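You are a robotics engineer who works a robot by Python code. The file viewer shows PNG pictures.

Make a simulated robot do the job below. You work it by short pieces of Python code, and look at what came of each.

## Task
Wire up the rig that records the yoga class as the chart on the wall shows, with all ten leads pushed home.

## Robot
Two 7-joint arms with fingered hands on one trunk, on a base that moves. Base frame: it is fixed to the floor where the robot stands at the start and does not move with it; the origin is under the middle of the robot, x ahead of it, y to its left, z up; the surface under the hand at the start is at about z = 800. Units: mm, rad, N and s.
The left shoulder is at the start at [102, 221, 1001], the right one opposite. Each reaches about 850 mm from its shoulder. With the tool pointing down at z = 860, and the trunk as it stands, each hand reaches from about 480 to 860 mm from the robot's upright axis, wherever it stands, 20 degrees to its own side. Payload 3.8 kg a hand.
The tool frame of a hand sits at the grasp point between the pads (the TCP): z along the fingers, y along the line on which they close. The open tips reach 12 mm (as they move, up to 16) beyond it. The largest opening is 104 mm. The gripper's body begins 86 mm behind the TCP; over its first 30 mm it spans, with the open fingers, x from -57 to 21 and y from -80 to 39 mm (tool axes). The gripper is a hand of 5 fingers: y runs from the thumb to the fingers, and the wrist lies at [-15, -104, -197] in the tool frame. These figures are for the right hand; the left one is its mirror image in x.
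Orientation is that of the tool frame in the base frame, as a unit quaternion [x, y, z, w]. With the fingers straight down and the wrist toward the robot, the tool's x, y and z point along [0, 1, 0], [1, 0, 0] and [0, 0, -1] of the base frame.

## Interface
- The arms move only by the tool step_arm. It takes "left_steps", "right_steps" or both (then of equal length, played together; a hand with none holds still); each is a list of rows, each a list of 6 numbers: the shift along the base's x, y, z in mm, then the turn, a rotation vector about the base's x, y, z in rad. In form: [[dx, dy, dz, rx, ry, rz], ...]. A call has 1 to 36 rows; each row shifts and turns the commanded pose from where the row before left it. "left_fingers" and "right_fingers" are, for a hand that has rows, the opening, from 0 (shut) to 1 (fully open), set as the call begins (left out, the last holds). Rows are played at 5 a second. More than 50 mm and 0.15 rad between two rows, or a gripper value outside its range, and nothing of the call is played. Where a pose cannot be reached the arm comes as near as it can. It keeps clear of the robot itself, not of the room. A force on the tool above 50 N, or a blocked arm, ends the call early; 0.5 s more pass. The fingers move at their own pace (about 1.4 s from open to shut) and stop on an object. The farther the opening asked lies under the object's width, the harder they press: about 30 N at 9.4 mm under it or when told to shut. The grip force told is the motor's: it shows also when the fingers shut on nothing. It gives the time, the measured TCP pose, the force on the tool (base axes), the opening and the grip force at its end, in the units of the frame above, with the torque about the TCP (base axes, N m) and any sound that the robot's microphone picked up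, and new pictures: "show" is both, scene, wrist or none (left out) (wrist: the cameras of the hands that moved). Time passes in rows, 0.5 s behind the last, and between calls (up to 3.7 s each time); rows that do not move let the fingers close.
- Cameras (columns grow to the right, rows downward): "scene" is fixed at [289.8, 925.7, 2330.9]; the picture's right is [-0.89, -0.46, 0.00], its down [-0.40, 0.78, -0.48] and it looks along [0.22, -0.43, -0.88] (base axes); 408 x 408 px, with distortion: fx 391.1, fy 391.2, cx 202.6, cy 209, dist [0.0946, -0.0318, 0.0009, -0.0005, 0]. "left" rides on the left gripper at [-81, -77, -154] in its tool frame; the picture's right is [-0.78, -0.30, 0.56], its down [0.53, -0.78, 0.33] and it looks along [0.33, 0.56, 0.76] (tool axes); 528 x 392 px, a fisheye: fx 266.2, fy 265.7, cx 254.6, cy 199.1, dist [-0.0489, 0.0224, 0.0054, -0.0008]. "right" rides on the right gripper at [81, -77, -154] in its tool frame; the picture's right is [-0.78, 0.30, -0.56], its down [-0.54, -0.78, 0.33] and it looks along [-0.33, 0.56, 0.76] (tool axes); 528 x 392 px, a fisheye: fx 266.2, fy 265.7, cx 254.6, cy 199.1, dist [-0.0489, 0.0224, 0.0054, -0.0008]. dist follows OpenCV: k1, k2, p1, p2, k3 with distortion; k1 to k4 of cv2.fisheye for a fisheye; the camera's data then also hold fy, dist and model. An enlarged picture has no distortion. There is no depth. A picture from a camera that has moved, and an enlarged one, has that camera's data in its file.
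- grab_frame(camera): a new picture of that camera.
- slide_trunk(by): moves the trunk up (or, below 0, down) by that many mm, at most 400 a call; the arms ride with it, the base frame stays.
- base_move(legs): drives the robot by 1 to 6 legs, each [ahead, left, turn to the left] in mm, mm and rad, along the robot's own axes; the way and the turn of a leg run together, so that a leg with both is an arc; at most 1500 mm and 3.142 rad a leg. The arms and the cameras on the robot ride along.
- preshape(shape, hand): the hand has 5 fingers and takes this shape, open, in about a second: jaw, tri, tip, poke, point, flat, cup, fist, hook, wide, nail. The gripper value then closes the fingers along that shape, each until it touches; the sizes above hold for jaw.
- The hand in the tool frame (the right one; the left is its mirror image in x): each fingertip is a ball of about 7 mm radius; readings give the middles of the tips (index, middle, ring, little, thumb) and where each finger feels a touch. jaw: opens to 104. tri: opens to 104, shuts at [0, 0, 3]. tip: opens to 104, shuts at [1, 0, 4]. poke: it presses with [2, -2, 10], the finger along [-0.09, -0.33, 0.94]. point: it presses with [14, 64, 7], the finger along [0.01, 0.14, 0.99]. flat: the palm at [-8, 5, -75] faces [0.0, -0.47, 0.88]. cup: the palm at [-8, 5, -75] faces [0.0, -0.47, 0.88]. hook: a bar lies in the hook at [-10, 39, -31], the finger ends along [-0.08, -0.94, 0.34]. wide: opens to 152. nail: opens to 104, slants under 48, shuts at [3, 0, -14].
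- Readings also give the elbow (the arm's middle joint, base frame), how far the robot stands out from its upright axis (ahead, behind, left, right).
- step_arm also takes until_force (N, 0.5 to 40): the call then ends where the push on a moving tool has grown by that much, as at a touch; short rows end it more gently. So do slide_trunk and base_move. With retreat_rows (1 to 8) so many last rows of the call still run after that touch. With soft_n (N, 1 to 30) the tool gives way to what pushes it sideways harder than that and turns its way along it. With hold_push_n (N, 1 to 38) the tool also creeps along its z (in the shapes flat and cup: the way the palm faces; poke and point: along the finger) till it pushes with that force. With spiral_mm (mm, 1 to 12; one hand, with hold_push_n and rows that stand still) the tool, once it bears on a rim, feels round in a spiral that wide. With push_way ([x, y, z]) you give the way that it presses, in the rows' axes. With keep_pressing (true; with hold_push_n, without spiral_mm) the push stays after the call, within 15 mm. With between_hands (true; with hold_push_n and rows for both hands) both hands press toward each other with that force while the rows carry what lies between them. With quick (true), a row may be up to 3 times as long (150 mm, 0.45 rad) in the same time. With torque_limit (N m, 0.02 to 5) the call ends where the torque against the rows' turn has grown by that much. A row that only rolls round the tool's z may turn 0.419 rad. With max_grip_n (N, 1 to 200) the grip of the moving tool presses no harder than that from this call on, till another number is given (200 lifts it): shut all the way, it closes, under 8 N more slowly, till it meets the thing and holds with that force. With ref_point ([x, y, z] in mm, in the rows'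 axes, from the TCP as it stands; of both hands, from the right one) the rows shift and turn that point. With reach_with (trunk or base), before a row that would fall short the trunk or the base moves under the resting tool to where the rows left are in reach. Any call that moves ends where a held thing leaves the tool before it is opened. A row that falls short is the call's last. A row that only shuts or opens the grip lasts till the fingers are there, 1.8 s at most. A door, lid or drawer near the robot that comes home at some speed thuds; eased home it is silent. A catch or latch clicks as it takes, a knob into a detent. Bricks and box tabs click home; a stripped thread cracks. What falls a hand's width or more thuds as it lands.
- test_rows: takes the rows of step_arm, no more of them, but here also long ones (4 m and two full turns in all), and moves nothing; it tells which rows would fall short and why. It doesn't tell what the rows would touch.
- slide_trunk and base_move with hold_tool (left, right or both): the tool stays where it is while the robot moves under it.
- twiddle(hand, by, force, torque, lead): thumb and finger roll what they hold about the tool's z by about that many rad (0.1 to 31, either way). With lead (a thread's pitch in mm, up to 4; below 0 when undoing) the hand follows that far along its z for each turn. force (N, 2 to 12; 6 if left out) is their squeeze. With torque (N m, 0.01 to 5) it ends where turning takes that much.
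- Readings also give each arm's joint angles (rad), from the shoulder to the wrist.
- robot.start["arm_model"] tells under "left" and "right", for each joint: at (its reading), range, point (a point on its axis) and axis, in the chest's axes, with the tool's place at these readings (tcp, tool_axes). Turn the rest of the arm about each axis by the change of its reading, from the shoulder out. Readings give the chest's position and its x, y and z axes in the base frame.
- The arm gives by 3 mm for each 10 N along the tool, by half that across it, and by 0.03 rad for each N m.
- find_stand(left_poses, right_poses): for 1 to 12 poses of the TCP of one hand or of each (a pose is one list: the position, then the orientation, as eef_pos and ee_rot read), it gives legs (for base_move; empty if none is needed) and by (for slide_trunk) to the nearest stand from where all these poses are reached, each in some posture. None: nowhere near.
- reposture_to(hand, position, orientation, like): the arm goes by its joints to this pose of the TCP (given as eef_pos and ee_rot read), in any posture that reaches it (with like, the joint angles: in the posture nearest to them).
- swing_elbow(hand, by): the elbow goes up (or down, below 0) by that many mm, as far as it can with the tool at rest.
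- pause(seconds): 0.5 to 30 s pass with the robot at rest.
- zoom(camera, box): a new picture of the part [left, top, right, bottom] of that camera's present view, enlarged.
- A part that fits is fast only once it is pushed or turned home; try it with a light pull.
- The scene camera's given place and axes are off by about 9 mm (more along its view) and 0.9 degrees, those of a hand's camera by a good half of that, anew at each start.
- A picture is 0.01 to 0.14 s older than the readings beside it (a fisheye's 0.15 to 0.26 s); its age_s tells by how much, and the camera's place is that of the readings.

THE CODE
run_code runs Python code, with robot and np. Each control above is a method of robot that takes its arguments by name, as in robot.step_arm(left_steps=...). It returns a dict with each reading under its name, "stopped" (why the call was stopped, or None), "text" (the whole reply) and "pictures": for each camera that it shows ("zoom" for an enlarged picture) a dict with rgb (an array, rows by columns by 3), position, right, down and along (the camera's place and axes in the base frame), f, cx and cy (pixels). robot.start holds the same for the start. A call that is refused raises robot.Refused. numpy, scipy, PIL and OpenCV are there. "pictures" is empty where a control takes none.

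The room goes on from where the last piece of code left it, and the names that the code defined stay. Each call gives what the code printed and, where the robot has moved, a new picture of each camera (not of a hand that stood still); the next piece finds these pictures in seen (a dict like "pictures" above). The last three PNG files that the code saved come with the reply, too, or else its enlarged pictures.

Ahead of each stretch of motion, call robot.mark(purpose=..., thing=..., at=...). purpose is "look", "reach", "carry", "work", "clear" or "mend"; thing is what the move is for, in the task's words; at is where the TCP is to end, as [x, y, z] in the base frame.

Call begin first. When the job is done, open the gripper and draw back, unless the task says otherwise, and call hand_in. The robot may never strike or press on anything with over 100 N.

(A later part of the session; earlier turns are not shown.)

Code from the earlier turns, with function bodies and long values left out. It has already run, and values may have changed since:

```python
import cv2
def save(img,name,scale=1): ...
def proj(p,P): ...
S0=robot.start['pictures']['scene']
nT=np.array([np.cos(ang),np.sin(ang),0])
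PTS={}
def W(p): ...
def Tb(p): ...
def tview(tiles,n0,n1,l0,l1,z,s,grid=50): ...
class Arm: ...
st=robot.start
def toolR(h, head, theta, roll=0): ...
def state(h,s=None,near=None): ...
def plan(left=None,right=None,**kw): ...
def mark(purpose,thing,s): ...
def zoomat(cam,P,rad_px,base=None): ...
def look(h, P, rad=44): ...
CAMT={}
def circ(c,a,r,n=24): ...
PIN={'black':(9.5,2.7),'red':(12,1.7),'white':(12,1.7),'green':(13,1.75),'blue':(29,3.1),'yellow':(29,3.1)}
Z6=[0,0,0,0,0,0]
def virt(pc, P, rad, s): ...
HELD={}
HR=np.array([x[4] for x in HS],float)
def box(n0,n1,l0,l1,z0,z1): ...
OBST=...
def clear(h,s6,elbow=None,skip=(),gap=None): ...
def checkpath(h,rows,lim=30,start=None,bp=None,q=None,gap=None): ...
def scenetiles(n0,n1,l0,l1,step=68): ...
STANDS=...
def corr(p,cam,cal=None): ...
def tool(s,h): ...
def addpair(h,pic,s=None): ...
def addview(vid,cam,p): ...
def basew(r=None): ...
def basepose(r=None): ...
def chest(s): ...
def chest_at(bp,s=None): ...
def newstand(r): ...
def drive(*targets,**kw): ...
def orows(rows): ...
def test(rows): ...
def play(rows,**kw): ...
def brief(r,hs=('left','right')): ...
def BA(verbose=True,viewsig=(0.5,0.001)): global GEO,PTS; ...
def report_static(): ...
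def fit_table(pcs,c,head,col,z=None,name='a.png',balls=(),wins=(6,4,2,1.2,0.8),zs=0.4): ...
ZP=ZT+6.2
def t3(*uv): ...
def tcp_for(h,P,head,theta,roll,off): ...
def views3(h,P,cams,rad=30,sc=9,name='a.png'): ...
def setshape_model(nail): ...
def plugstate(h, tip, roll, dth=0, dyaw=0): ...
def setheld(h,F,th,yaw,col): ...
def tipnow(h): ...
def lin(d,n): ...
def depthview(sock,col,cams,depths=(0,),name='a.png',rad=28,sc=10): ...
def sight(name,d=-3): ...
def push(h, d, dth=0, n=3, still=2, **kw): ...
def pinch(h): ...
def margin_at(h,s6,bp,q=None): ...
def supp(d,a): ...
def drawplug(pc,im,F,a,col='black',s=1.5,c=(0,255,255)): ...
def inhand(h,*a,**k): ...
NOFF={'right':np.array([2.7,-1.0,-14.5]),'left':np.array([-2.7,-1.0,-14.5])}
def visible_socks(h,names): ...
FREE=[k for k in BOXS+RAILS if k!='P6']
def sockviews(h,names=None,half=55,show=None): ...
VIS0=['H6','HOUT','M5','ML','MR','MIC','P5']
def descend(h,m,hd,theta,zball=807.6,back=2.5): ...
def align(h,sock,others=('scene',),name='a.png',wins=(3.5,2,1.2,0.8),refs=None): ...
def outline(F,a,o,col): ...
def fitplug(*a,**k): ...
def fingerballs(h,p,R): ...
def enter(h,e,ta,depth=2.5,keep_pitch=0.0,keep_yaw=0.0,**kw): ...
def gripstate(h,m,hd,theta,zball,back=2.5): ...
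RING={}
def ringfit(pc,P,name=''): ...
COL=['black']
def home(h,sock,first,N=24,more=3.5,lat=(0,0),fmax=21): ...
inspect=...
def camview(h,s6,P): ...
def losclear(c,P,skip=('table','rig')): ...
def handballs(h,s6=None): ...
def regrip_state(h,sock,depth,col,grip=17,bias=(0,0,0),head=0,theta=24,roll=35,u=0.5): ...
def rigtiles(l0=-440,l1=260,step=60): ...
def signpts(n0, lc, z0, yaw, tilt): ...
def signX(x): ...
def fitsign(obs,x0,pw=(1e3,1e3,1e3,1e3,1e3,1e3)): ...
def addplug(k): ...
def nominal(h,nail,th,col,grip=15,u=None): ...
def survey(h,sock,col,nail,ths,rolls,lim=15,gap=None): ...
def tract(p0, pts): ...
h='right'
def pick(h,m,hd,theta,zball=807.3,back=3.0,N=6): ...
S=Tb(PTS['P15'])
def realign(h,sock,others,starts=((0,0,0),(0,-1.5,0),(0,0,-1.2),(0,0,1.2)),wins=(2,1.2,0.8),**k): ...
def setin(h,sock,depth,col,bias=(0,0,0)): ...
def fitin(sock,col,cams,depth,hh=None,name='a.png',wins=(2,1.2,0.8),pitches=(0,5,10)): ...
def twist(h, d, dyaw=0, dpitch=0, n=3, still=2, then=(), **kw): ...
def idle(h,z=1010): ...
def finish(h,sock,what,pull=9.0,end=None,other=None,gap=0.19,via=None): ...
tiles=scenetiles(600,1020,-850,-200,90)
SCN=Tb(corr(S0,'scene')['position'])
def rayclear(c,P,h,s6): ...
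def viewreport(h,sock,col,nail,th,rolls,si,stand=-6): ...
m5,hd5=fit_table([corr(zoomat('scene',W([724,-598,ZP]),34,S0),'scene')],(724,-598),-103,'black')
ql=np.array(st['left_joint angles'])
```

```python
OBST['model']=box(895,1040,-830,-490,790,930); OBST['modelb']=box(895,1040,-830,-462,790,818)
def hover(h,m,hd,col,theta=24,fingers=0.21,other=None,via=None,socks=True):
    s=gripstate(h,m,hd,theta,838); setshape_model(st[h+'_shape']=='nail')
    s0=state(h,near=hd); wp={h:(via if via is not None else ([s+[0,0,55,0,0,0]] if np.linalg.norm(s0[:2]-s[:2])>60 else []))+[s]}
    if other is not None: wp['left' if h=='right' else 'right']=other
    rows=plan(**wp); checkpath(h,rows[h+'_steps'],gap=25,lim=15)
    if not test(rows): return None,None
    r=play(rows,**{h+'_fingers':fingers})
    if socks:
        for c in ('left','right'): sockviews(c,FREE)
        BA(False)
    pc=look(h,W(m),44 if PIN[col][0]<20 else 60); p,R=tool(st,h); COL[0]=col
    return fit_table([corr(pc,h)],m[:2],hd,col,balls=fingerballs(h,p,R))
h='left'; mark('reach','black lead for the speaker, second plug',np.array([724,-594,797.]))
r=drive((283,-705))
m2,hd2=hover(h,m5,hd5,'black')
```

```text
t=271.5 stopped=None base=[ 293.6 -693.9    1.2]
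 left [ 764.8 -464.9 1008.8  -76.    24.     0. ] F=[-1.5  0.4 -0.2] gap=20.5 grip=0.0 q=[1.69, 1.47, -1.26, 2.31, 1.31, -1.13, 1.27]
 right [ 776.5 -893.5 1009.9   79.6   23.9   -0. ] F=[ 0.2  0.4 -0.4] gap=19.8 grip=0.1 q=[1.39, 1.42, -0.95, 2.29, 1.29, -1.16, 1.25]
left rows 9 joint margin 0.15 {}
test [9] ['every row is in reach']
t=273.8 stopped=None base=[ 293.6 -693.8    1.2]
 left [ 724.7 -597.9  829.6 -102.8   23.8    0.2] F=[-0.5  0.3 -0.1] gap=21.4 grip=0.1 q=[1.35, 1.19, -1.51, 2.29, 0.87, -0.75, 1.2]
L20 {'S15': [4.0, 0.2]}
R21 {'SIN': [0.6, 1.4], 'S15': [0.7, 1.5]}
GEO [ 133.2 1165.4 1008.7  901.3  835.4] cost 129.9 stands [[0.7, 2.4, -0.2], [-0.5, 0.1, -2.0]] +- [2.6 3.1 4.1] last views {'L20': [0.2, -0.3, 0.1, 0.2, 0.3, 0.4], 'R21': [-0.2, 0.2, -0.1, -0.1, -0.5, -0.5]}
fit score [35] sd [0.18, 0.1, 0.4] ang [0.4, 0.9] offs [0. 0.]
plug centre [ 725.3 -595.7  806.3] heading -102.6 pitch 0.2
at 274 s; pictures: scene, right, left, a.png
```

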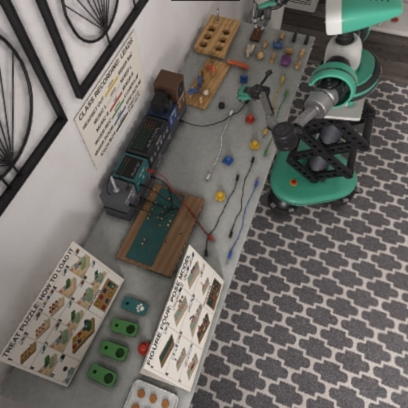

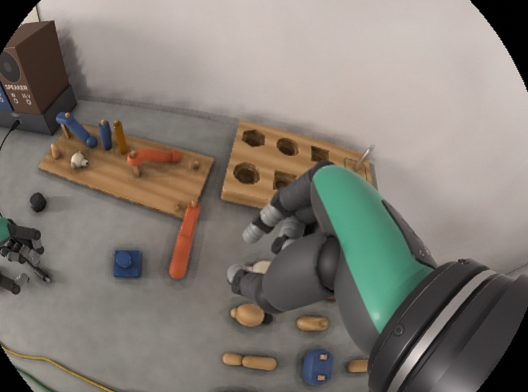

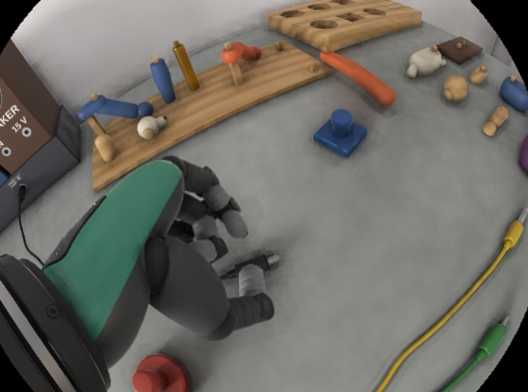

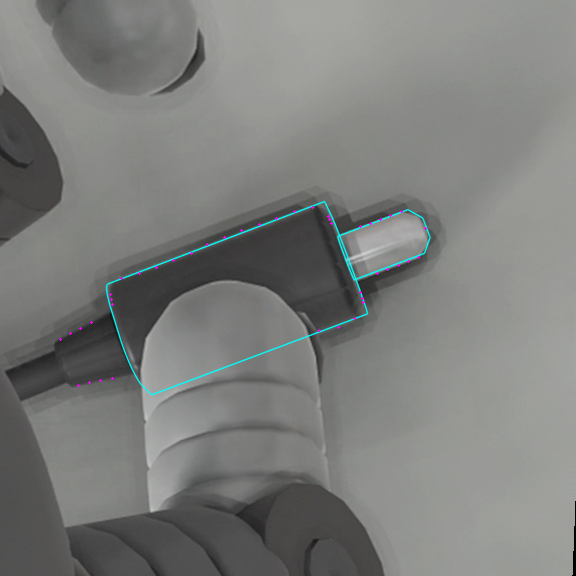

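```python
ok=pick(h,m2,hd2,24,N=9); print(ok)
if ok:
    inhand(h,'black',(),name='b.png')
    s=state(h); S=Tb(PTS['S15']); sT=plugstate(h,S+[-10,0,0],10); print(sT); mark('carry','black lead to the speaker 15 V',sT)
    wl=[s+[0,0,25,0,0,0],[770,-545,900,-70,24,2],[880,-440,925,-15,24,8],sT+[-25,0,6,0,0,0],sT]
    rows=plan(left=wl); checkpath(h,rows['left_steps'],lim=25); go=test(rows)
```

```text
t=275.2 stopped=None base=[ 292.3 -696.1    1.1]
 left [ 724.5 -597.2  793.7 -102.3   24.1   -0.2] F=[-0.3  0.2  1.6] gap=21.7 grip=0.0 q=[1.27, 1.17, -1.54, 2.23, 0.76, -0.68, 1.23]
 left_touch: [None, None, None, None, [1.9, -20.5, -8.1]]
pinch [ 724.6 -593.1  807.9] want [ 725.3 -595.7  806.3]
t=275.9 stopped=None base=[ 292.3 -696.1    1.1]
 left [ 724.6 -597.   793.7 -102.3   24.1   -0.2] F=[-0.2  0.8  4.2] gap=21.8 grip=0.1 q=[1.27, 1.17, -1.54, 2.23, 0.76, -0.68, 1.23]
 left_touch: [None, None, None, None, [1.6, -20.8, -8.4]]
t=277.2 stopped=None base=[ 292.3 -696.1    1.1]
 left [ 727.4 -597.7  793.  -102.3   24.1   -0.2] F=[-0.2  0.3  3.2] gap=10.4 grip=4.4 q=[1.27, 1.17, -1.54, 2.23, 0.75, -0.68, 1.23]
 left_touch: [[-1.8, 7.2, -12.9], None, None, None, [-3.7, -7.2, -15.0]]
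tips [-3.7, 9.2, -13.9] [-3.2, -12.9, -16.1] pinch [ 726.2 -594.4  808.1]
True
fit score [34, 34, 34, 34] sd [0.27, 0.13, 0.6] ang [0.8, 1.9] offs [-0. -0.]
t 277.2 front in tool [-16.7  -2.7  -8.4] theta 22.4 yaw -3.8 grip from front 14.8 axis off pinch [0.4 0.2 1. ] tip [ 719.5 -617.6  807. ] axis [-0.279, -0.96, 0.029]
[ 976.9 -412.1  887.1    3.9   21.7   10. ]
left rows 17 joint margin 0.15 {'table': (13.6, 'ttip', 1)}
test [17] ['every row is in reach']
at 277 s; pictures: scene, left, b.png
```

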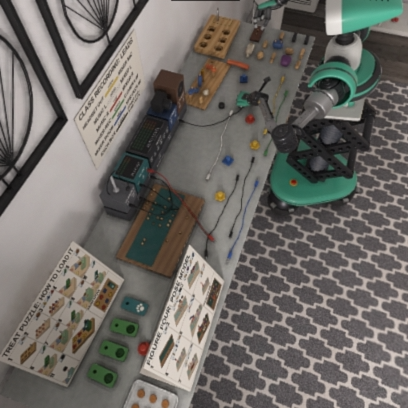

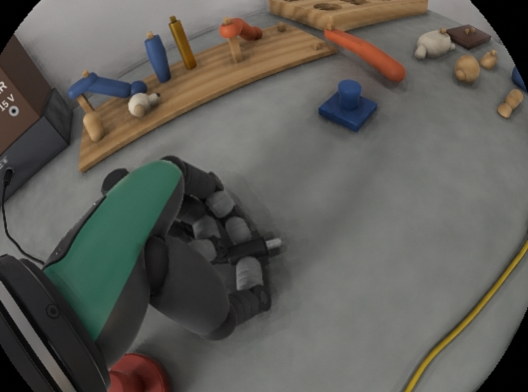

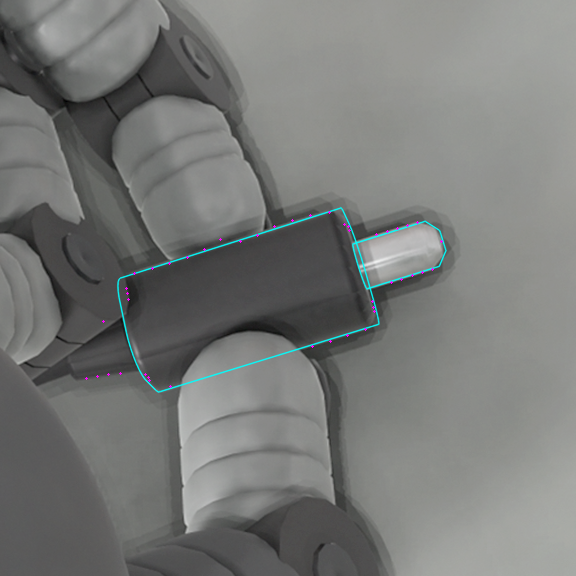

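```python
r=play({'left_steps':rows['left_steps']+[Z6]})
if r['left_finger_gap']>3.5: e,ta=align(h,'S15',('scene','right'))
```

```text
t=281.3 stopped=None base=[ 292.3 -696.1    1.1]
 left [ 976.  -408.4  886.7    3.7   21.7   10.1] F=[-0.1 -0.1 -0.4] gap=8.7 grip=4.3 q=[1.54, 0.58, -1.32, 1.2, 0.77, -1.66, 2.32]
 left_touch: [[-2.7, 6.4, -14.6], None, None, None, [-2.3, -6.6, -14.0]]
fit score [50, 49, 49, 49] sd [0.12, 0.12, 0.23] ang [0.2, 0.5] offs [-0.   0.  -0.1  0.1  0.   0. ]
rings [('left', 0.74, [2.3, -1.7, -0.2]), ('scene', 0.95, [-1.6, -0.5, -0.2]), ('right', 0.91, [0.7, -0.7, -0.4])]
tip - socket [-13.8   6.4  -1.4] yaw 2.4 pitch 3.0 | theta in hand 18.9 grip from front 15.3 off pinch [0.8 0.  2.3] | by readings [-10.6   5.1  -0.5]
at 281 s; pictures: scene, left, a.png
```

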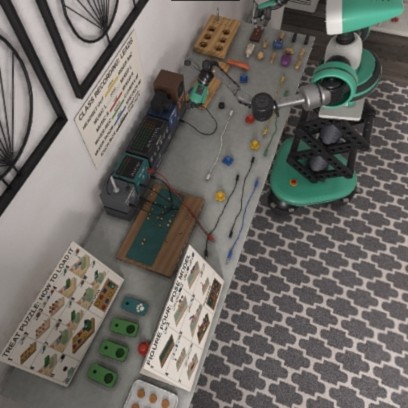

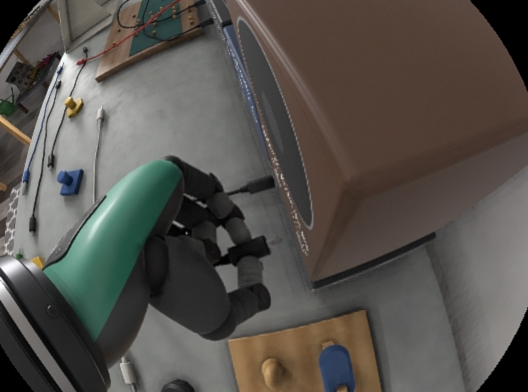

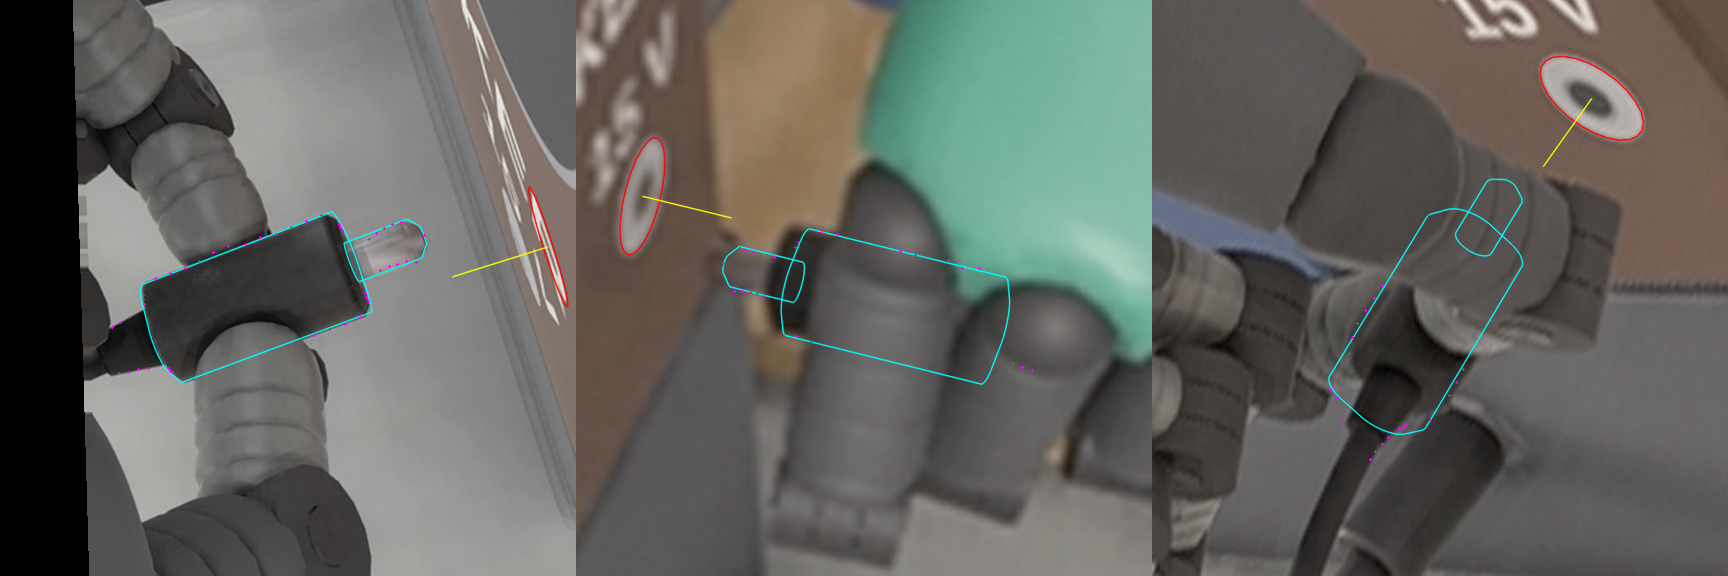

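```python
from scipy.ndimage import maximum_filter
def _rf(pc,P,name=''):
    sc=8; vp=virt(pc,P,18,sc); g=vp['rgb'].astype(np.float32).min(2); n=g.shape[0]; ss=4
    def mask(r):
        m=np.zeros((n*ss,n*ss),np.uint8); cv2.fillPoly(m,[((proj(vp,circ(P,nT,r,48))+.5)*ss*16-8).astype(np.int32)],255,cv2.LINE_8,4); return cv2.resize(m,(n,n),interpolation=cv2.INTER_AREA).astype(np.float32)/255
    t0=mask(7.55)-mask(2.7); tp=cv2.GaussianBlur(t0,(0,0),max(0.8,0.5*vp['f']/pc['f'])); graz=abs(vp['along']@nT); kk=19 if graz>0.15 else 11
    mk=(cv2.dilate(mask(7.55),np.ones((kk,kk)))>0.5).astype(np.float32)
    k=6*sc; res=cv2.matchTemplate(g,tp[k:-k,k:-k],cv2.TM_CCOEFF_NORMED,mask=mk[k:-k,k:-k]); res=np.nan_to_num(res,nan=0,posinf=0,neginf=0)
    white=(g>max(200,0.9*np.percentile(g,99.7))).astype(np.float32); wf=cv2.matchTemplate(white,t0[k:-k,k:-k],cv2.TM_CCORR)/t0.sum()
    yy,xx=np.mgrid[:res.shape[0],:res.shape[1]]; sco=res-(0.6*wf if graz<0.25 else 0)-0.012*np.hypot(xx-k,yy-k)/sc
    sco[res<maximum_filter(res,5)]=-9; b,a=np.unravel_index(sco.argmax(),sco.shape); mx=float(res[b,a])
    a=min(max(a,1),res.shape[1]-2); b=min(max(b,1),res.shape[0]-2)
    du=np.clip(0.5*(res[b,a-1]-res[b,a+1])/(res[b,a-1]-2*res[b,a]+res[b,a+1]-1e-9),-1,1); dv=np.clip(0.5*(res[b-1,a]-res[b+1,a])/(res[b-1,a]-2*res[b,a]+res[b+1,a]-1e-9),-1,1)
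    return ((a+du-k)*vp['right']+(b+dv-k)*vp['down'])/sc,mx
src=inspect.getsource(align).replace("offs.append((0.1 if i==0 else 0.2) if ok else 1.5)","offs.append(0.6 if mx==0.61 and i==0 else (0.1 if i==0 else 0.2) if ok else 1.5)").replace("HELD[h]=dict(F=Ft,a=at,col=col)","HELD[h]=dict(F=Ft,a=at,col=col); BIAS[h]=Tb(down)")
BIAS={}; SRC={'align':src}; exec(src)
RING.clear(); e,ta=align(h,'S15',('scene','right'))
```

```text
fit score [63, 63, 62, 62] sd [0.1, 0.12, 0.23] ang [0.3, 0.6] offs [ 0.   0.   0.1  0.2 -0.  -0.1]
rings [('left', 0.73, [-0.7, -0.5, -0.2]), ('scene', 0.95, [-1.6, -0.5, -0.2]), ('right', 0.91, [0.7, -0.7, -0.4])]
tip - socket [-10.8   5.6  -2.5] yaw 3.0 pitch 1.3 | theta in hand 20.6 grip from front 15.3 off pinch [0.9 0.1 2.4] | by readings [-10.6   5.4  -1.4]
at 281 s; pictures: a.png
```

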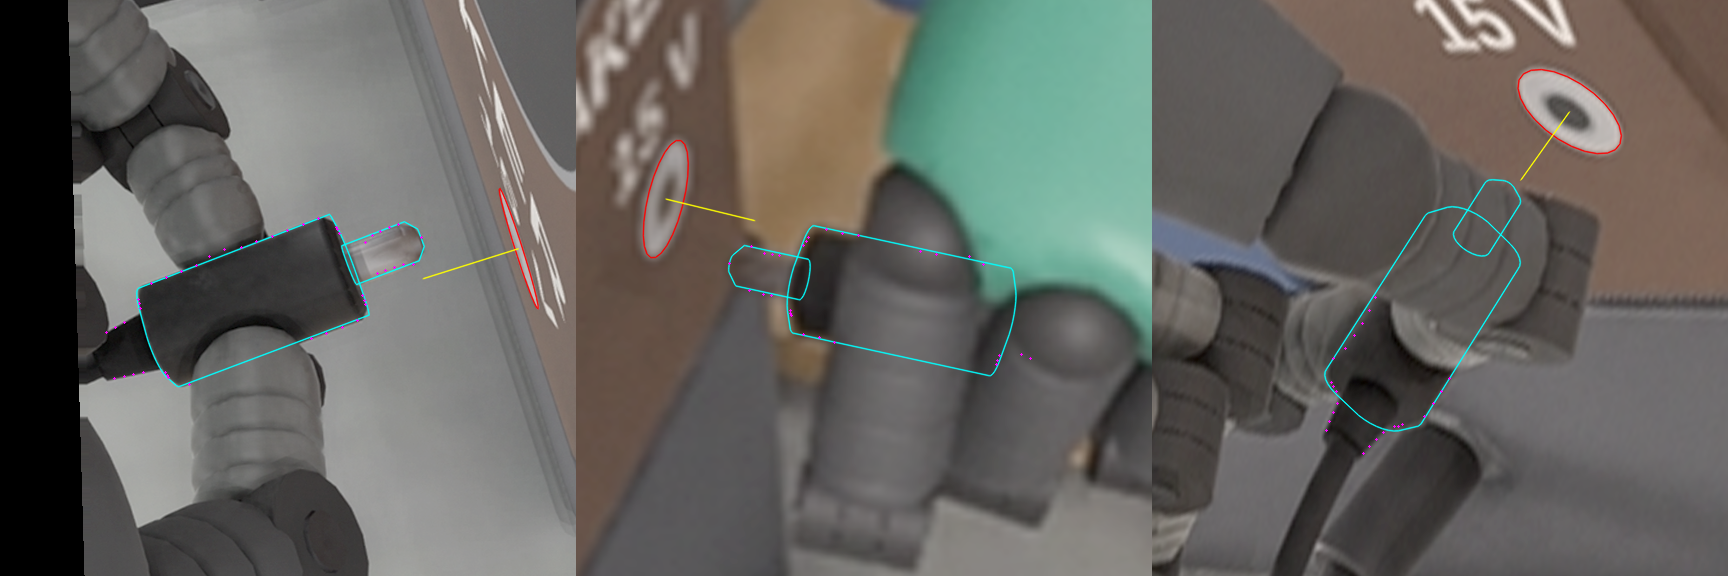

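```python
mark('work','black lead into the speaker 15 V',plugstate(h,S+[9.5,0,0],10))
r=enter(h,e,ta,-3.5,keep_pitch=1.3)
e,ta=realign(h,'S15',('scene','right'))
```

```text
t=283.1 stopped=None base=[ 292.3 -696.1    1.1]
 left [ 982.6 -416.   888.8    0.7   21.7    9.9] F=[-0.1  0.  -0.2] gap=8.8 grip=3.9 q=[1.57, 0.57, -1.35, 1.18, 0.8, -1.62, 2.28]
 left_touch: [[-3.1, 5.1, -14.2], None, None, None, [-3.2, -7.6, -13.8]]
fit score [54, 48, 48, 47] sd [0.1, 0.12, 0.28] ang [0.3, 0.7] offs [-0.1 -0.   0.  -0.1  0.3 -0. ]
rings [('left', 0.81, [1.4, -0.1, 0.0]), ('scene', 0.95, [-1.6, -0.5, -0.2]), ('right', 0.84, [0.7, -0.6, -0.2])]
tip - socket [-4.8 -3.8  2.6] yaw -0.9 pitch 4.4 | theta in hand 17.7 grip from front 15.5 off pinch [ 0.5 -0.5  1.4] | by readings [-3.7 -4.3  3.2]
at 283 s; pictures: scene, left, a.png
```

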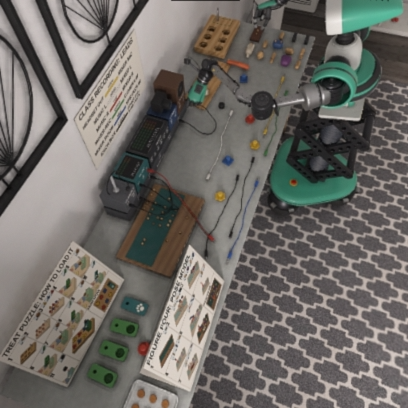

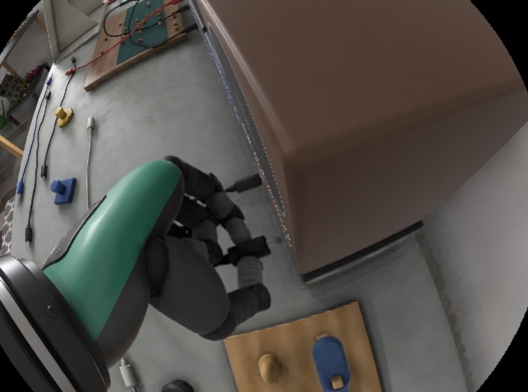

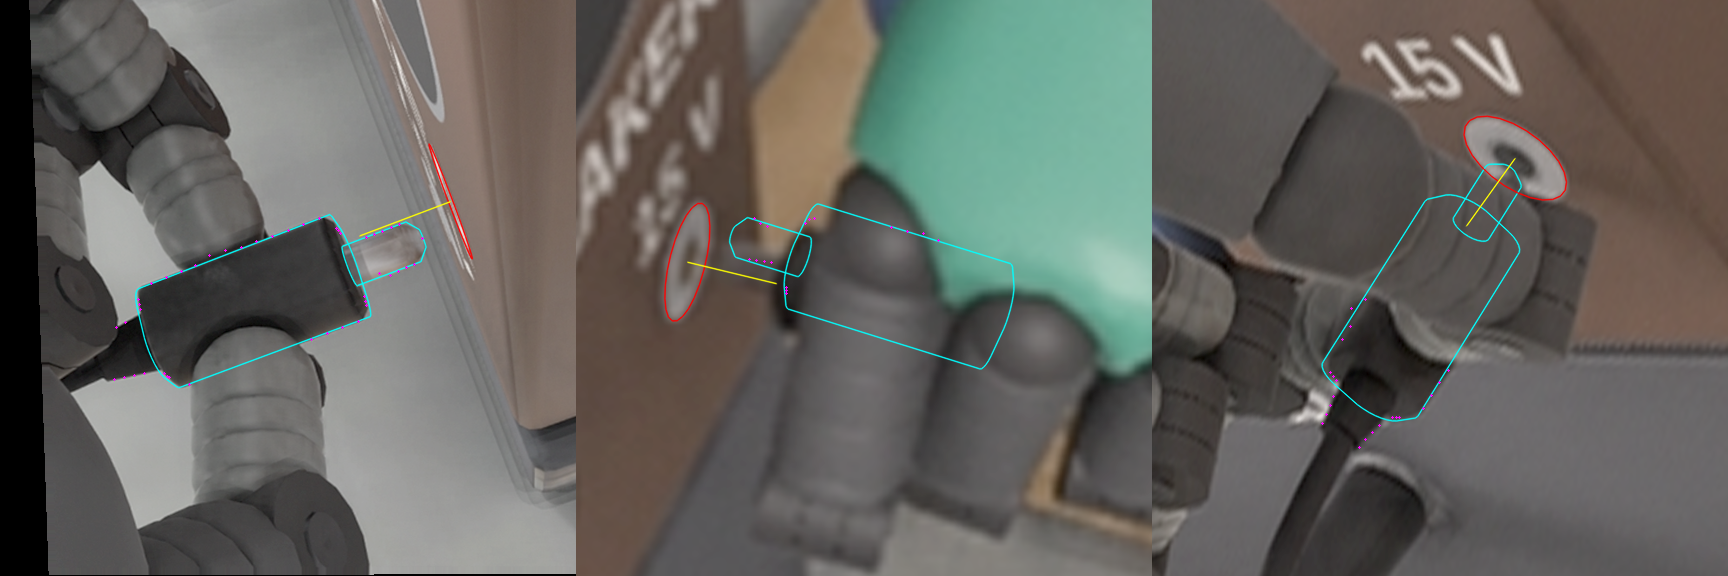

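```python
def ringfit(pc,P,name=''):
    key=(pc['cam'],tuple(np.round(P/8))); v=P-pc['position']; graz=(v@nT)/np.linalg.norm(v)
    d,mx=_rf(pc,P) if graz>0.04 else (np.zeros(3),0.0)
    if mx>0.70: RING[key]=(d,len(STANDS),np.array(pc['position'])); return d,mx
    if key in RING and RING[key][1]==len(STANDS) and np.linalg.norm(RING[key][2]-pc['position'])<70: return RING[key][0],0.61
    return d,min(mx,0.59)
RING.clear(); p_,R_=tool(st,h); RING[('left',tuple(np.round(PTS['S15']/8)))]=(W([-0.7,-0.5,-0.2]),len(STANDS),p_+R_@CAMT['left'][0])
e,ta=align(h,'S15',('scene','right'))
```

```text
fit score [56, 56, 56, 56] sd [0.17, 0.23, 0.26] ang [0.3, 0.7] offs [ 0.6  0.1  0.1  0.2  0.  -0. ]
rings [('left', 0.61, [-0.7, -0.5, -0.2]), ('scene', 0.95, [-1.6, -0.5, -0.2]), ('right', 0.84, [0.7, -0.6, -0.2])]
tip - socket [-3.3 -2.1  0.3] yaw -0.4 pitch 2.8 | theta in hand 19.1 grip from front 14.6 off pinch [1.  0.8 3. ] | by readings [-4.6 -3.1  0.5]
at 283 s; pictures: a.png
```

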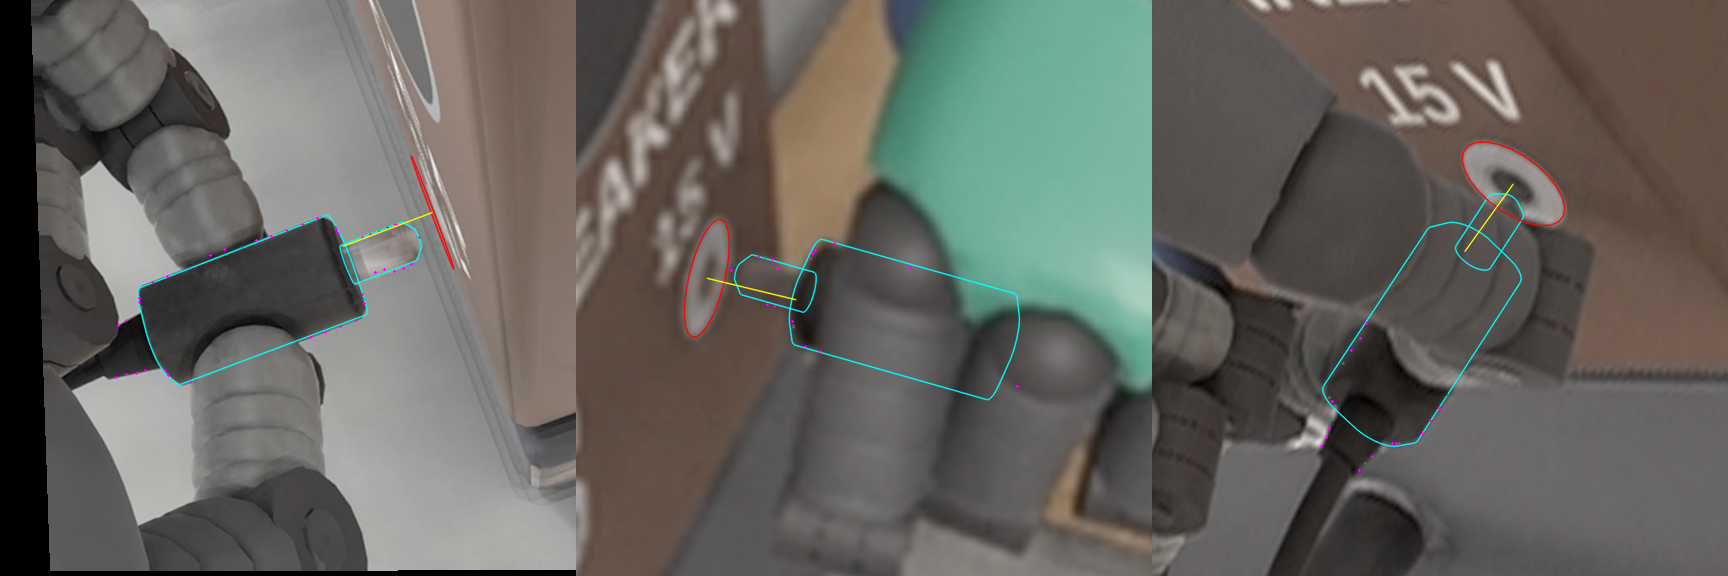

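```python
r=enter(h,np.array([-3.8,-2.2,0.2]),ta,2.5,keep_pitch=2.0,keep_yaw=-0.4)
e,ta=realign(h,'S15',('scene','right'))
```

```text
t=285.1 stopped=None base=[ 292.3 -696.1    1.1]
 left [ 987.4 -413.2  888.3    0.7   21.3   10.1] F=[-2.4 -0.2  0.1] gap=8.7 grip=9.7 q=[1.58, 0.55, -1.34, 1.13, 0.8, -1.61, 2.25]
 left_touch: [[-2.8, 5.4, -14.4], None, None, None, [-3.3, -8.1, -14.4]]
fit score [54, 53, 52, 52] sd [0.17, 0.23, 0.26] ang [0.3, 0.6] offs [ 0.9 -0.3  0.1  0.1  0.   0. ]
rings [('left', 0.61, [-0.7, -0.5, -0.2]), ('scene', 0.85, [-1.4, -0.4, -0.2]), ('right', 0.61, [0.7, -0.6, -0.2])]
tip - socket [ 1.3 -0.6  0.6] yaw -0.1 pitch 3.7 | theta in hand 17.8 grip from front 13.4 off pinch [0.8 0.2 2.6] | by readings [-0.7 -0.7  1.1]
at 285 s; pictures: scene, left, a.png
```

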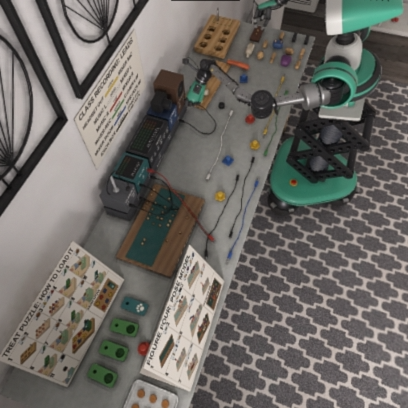

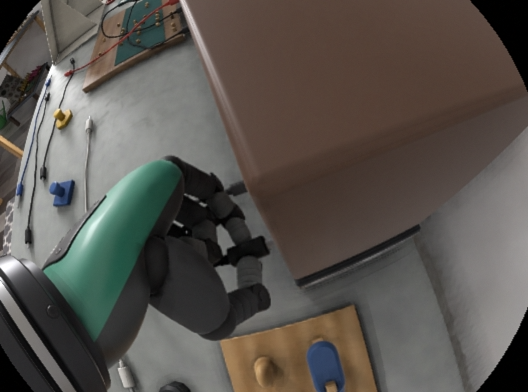

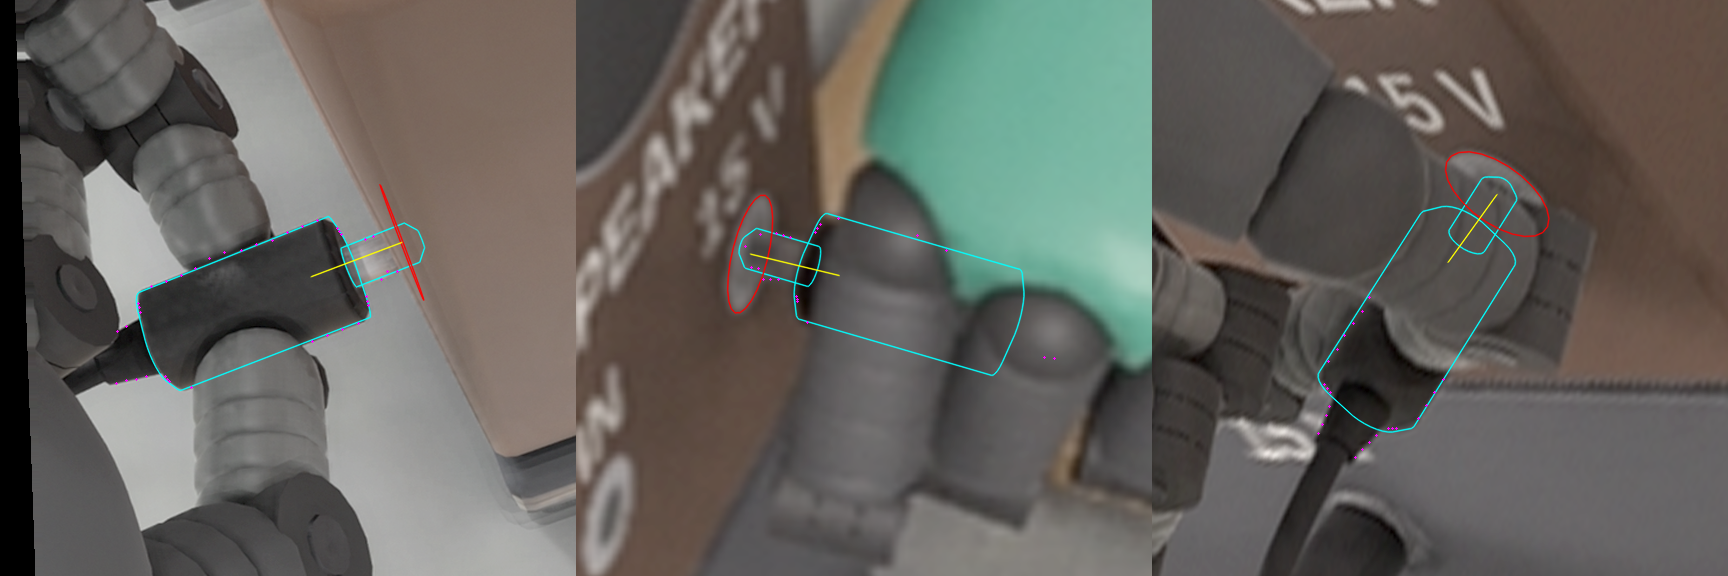

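```python
print({k:v for k,v in clear(h,state(h)+[10,0,0,0,0,0]).items() if v[0]<20})
snap=home(h,'S15',13.5,N=24,lat=(0.4,0.8))
RING[('left',tuple(np.round(PTS['S15']/8)))]=(W([-2,-0.5,-0.2]),len(STANDS),p_+R_@CAMT['left'][0])
d,ta=fitin('S15','black',['left','scene','right'],8.5 if snap else 5,h,pitches=(0,4),yaw=0)
```

```text
{'rig': (5.7, 'iDIP'), 'speaker': (5.7, 'iDIP')}
t=286.8 stopped=None base=[ 292.2 -696.1    1.1]
 left [ 996.9 -412.4  890.     0.8   21.2   10.3] F=[-14.1  -0.7  -1.6] gap=6.1 grip=24.1 q=[1.58, 0.51, -1.34, 1.05, 0.79, -1.59, 2.22]
 left_touch: [[-3.0, 5.0, -10.9], None, None, None, [-3.5, -6.6, -13.8]]
 heard: snap
pinch-S [-13.8   0.7   3.7] snap True
fit score [24, 20, 18, 17] sd [0.22, 0.26, 0.28] ang [0.6, 0.7] offs [ 0.2  0.2 -0.  -0.2 -0.2  0.1]
[('left', 0.61, [-2.0, -0.5, -0.2]), ('scene', 0.61, [-1.4, -0.4, -0.2]), ('right', 0.61, [0.7, -0.6, -0.2])] depth 8.1 of 9.5 yaw 0.7 pitch -5.0
pinch is 10.7 from the front; axis - pinch [-0.2 -1.7 -2.7] in tool [ 1.3 -1.2  2.6]
at 287 s; pictures: scene, left, a.png
```

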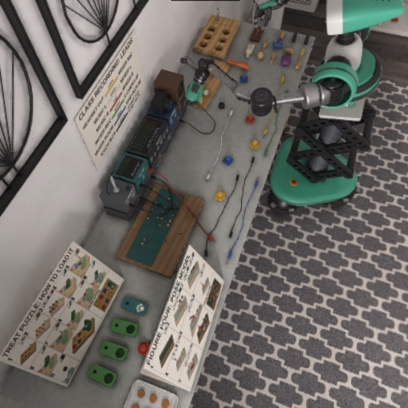

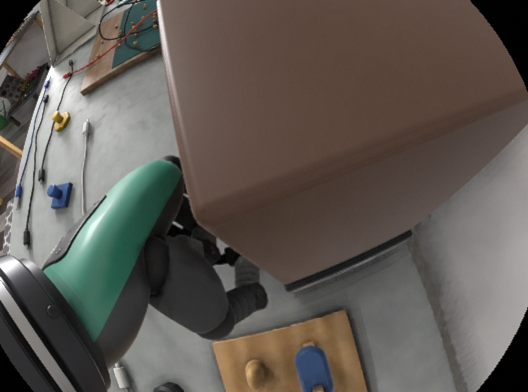

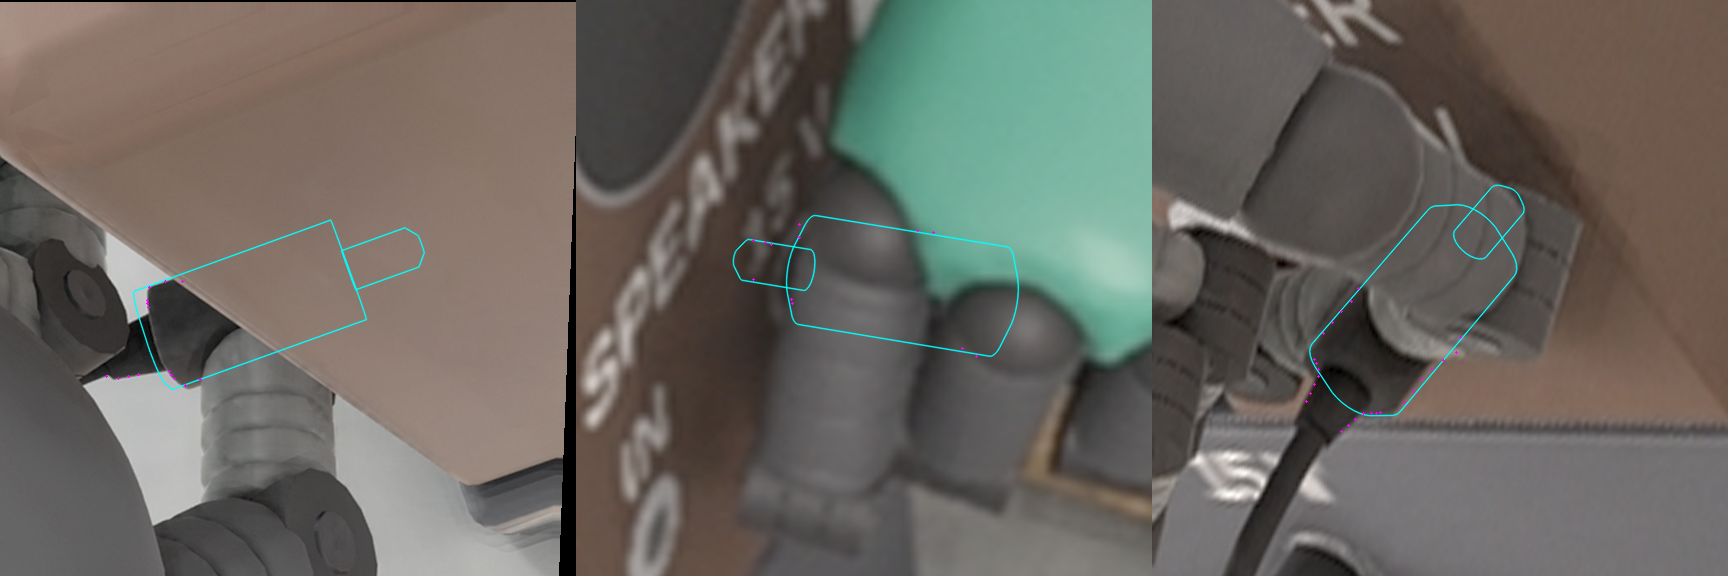

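```python
finish('left','S15','black lead in the speaker 15 V',pull=10.5)
m5,hd5=fit_table([corr(zoomat('scene',W([628,-125,ZP]),34,S0),'scene')],(628,-125),-88,'black',name='c.png')
ql=np.array(st['left_joint angles'])
for bp in ((240,-400),(220,-400),(250,-430),(200,-350)):
    print(bp,margin_at('left',tcp_for('left',[m5[0],m5[1],807.3],hd5,24,0,NOFF['left']),bp,q=ql),margin_at('left',[1003,-93,822,0,22,10],bp,q=ql))
viewreport('left','P9','black',True,21,(0,10,20,35),[720,-615,1010,78,24,0])
views3('left',PTS['S15']-14*nT,['left','right','scene'],name='a.png')
tiles=scenetiles(500,1020,-600,320,90); save(tview(tiles,500,1020,-600,320,806,1.5),'b.png')
```

```text
t=288.3 stopped=None base=[ 292.3 -696.1    1.1]
 left [ 993.2 -413.6  888.1    0.7   21.2   10.2] F=[ 4.8 -0.5 -0.1] gap=6.0 grip=24.1 q=[1.58, 0.53, -1.34, 1.1, 0.79, -1.6, 2.24]
 left_touch: [[-4.5, 5.3, -12.0], None, None, None, [-5.4, -7.8, -12.9]]
left rows 14 joint margin 0.24 {'rig': (9.9, 'iDIP', 1), 'speaker': (9.9, 'iDIP', 1)}
test [14] ['every row is in reach']
t=292.8 stopped=None base=[ 292.3 -696.1    1.1]
 left [ 769.8 -481.3 1008.9  -78.    23.7   -0.2] F=[ 0.1 -0.4 -0.3] gap=19.3 grip=0.0 q=[1.54, 1.41, -1.11, 2.28, 1.28, -1.15, 1.26]
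fit score [39] sd [0.13, 0.28, 0.44] ang [0.3, 0.9] offs [-0.  0.]
plug centre [ 627.4 -121.6  806.3] heading -83.2 pitch -0.3
(240, -400) (0.15, [2.05, 1.89, -2.36, 2.37, 0.87, -0.57, 1.01], [238.0, 104.0, 1069.0]) (0.21, [1.61, 0.15, -1.61, 0.24, 1.04, -1.18, 1.98], [590.0, -165.0, 1065.0])
(220, -400) (0.2, [2.05, 1.79, -2.35, 2.31, 0.87, -0.54, 1.07], [245.0, 110.0, 1078.0]) None
(250, -430) (0.18, [2.04, 2.0, -2.32, 2.34, 1.06, -0.56, 0.75], [218.0, 65.0, 1062.0]) (0.49, [1.56, 0.35, -1.45, 0.52, 0.86, -1.25, 2.03], [590.0, -138.0, 1060.0])
(200, -350) (0.19, [2.02, 1.55, -2.35, 2.32, 0.61, -0.58, 1.5], [292.0, 162.0, 1097.0]) None
idle cam [ 648. -587. 1184.] D 699 uv [ 37. 114.] own-hand gap 88 angle -55 los 99 | scene angle 33
 roll 0 own angle -25 ahead -7 scene tip/base [9.6, 0.9] idle tip/base [-8.8, -9.9] {}
 roll 10 own angle -15 ahead -7 scene tip/base [5.9, -2.7] idle tip/base [-7.1, -7.4] {}
 roll 20 own angle -5 ahead -7 scene tip/base [5.8, -2.5] idle tip/base [-3.5, -5.4] {}
 roll 35 own angle 10 ahead -7 scene tip/base [8.0, 0.3] idle tip/base [-2.4, -4.1] {}
at 293 s; pictures: scene, left, c.png, a.png, b.png
```

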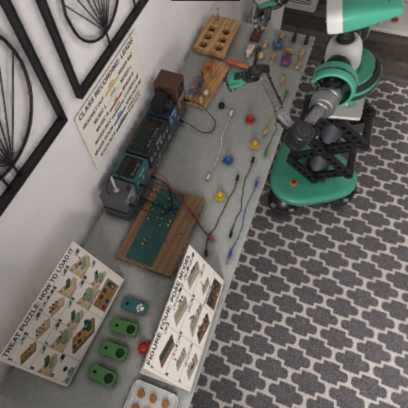

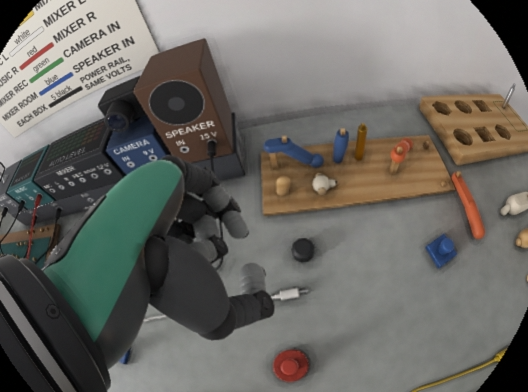

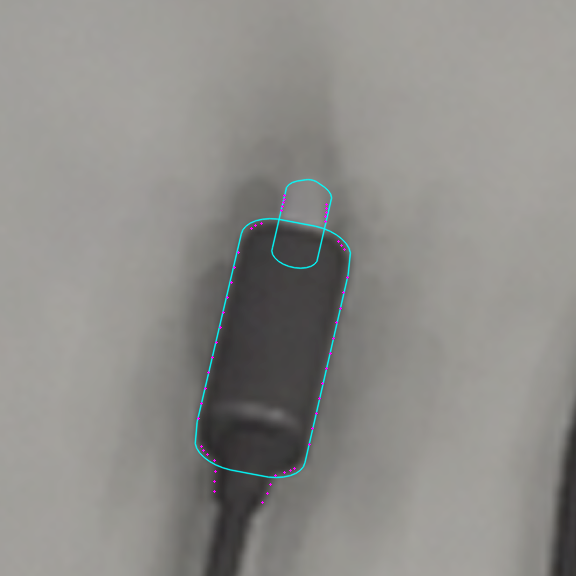

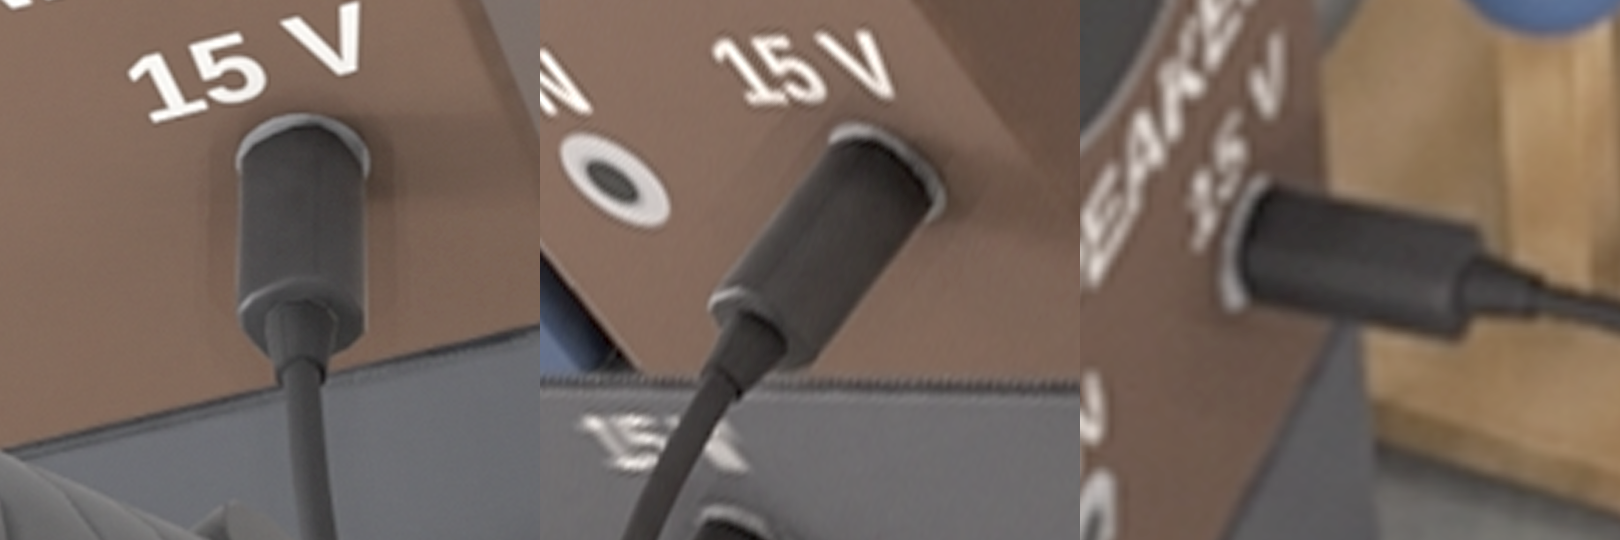

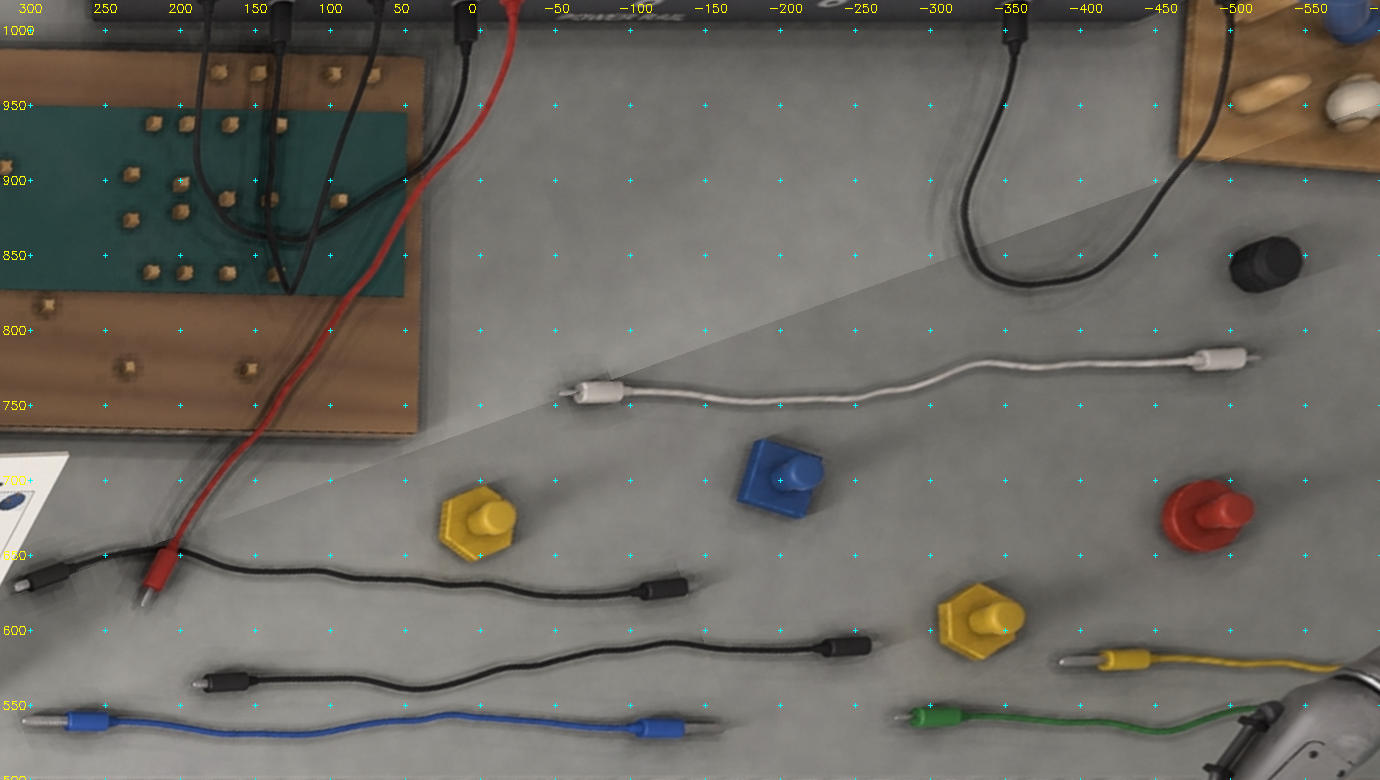

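```python
h='left'; mark('reach','black lead for the camera, first plug',np.array([627,-119,797.]))
r=drive((195,-365))
m2,hd2=hover(h,m5,hd5,'black',fingers=0.2)
```

```text
t=295.9 stopped=None base=[ 198.3 -362.7    0.2]
 left [ 677.2 -154.8 1010.   -78.9   23.8   -0.1] F=[-0.4 -0.3 -0.7] gap=19.3 grip=0.1 q=[1.54, 1.41, -1.11, 2.28, 1.28, -1.15, 1.26]
 right [ 675.  -571.1 1013.8   78.7   24.1   -0.1] F=[-0.6  0.8  0.2] gap=19.8 grip=0.1 q=[1.39, 1.42, -0.95, 2.29, 1.29, -1.17, 1.25]
left rows 7 joint margin 0.14 {}
test [7] ['every row is in reach']
t=297.5 stopped=None base=[ 198.4 -363.1    0.2]
 left [ 626.9 -122.2  827.   -83.1   24.1   -0.2] F=[0.3 0.2 0.1] gap=19.8 grip=0.1 q=[1.14, 1.62, -1.38, 2.34, 0.79, -0.6, 1.35]
L22 {'ML': [0.7, -1.6], 'MIC': [0.2, -2.0], 'XL': [0.1, -2.0], 'XR': [-0.1, -2.1], 'P9': [0.0, -2.3], 'P12': [-0.5, -2.6]}
R23 {'MIC': [-2.2, 1.2], 'XL': [-2.2, 1.3], 'XR': [-2.1, 1.3], 'REC': [-2.0, 1.2], 'ROOM': [-1.9, 1.2], 'X12': [-1.8, 1.2], 'CIN': [-1.9, 0.8], 'C9': [-1.9, 0.8], 'SIN': [-1.9, 0.7], 'P9': [-2.1, 1.4], 'P12': [-1.8, 0.9]}
GEO [ 133.4 1165.7 1008.9  901.1  835.2] cost 135.7 stands [[0.3, -0.0, -1.9], [1.6, 0.9, -1.3]] +- [1.6 2.  2.6] last views {'L22': [0.1, -0.8, -0.4, 1.8, 1.0, -0.4], 'R23': [-0.5, 0.4, 0.1, -0.8, -0.4, -1.3]}
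fit score [38] sd [0.17, 0.11, 0.4] ang [0.4, 0.9] offs [0. 0.]
plug centre [ 627.6 -120.7  806.1] heading -83.4 pitch 0.1
at 298 s; pictures: scene, right, left, a.png
```

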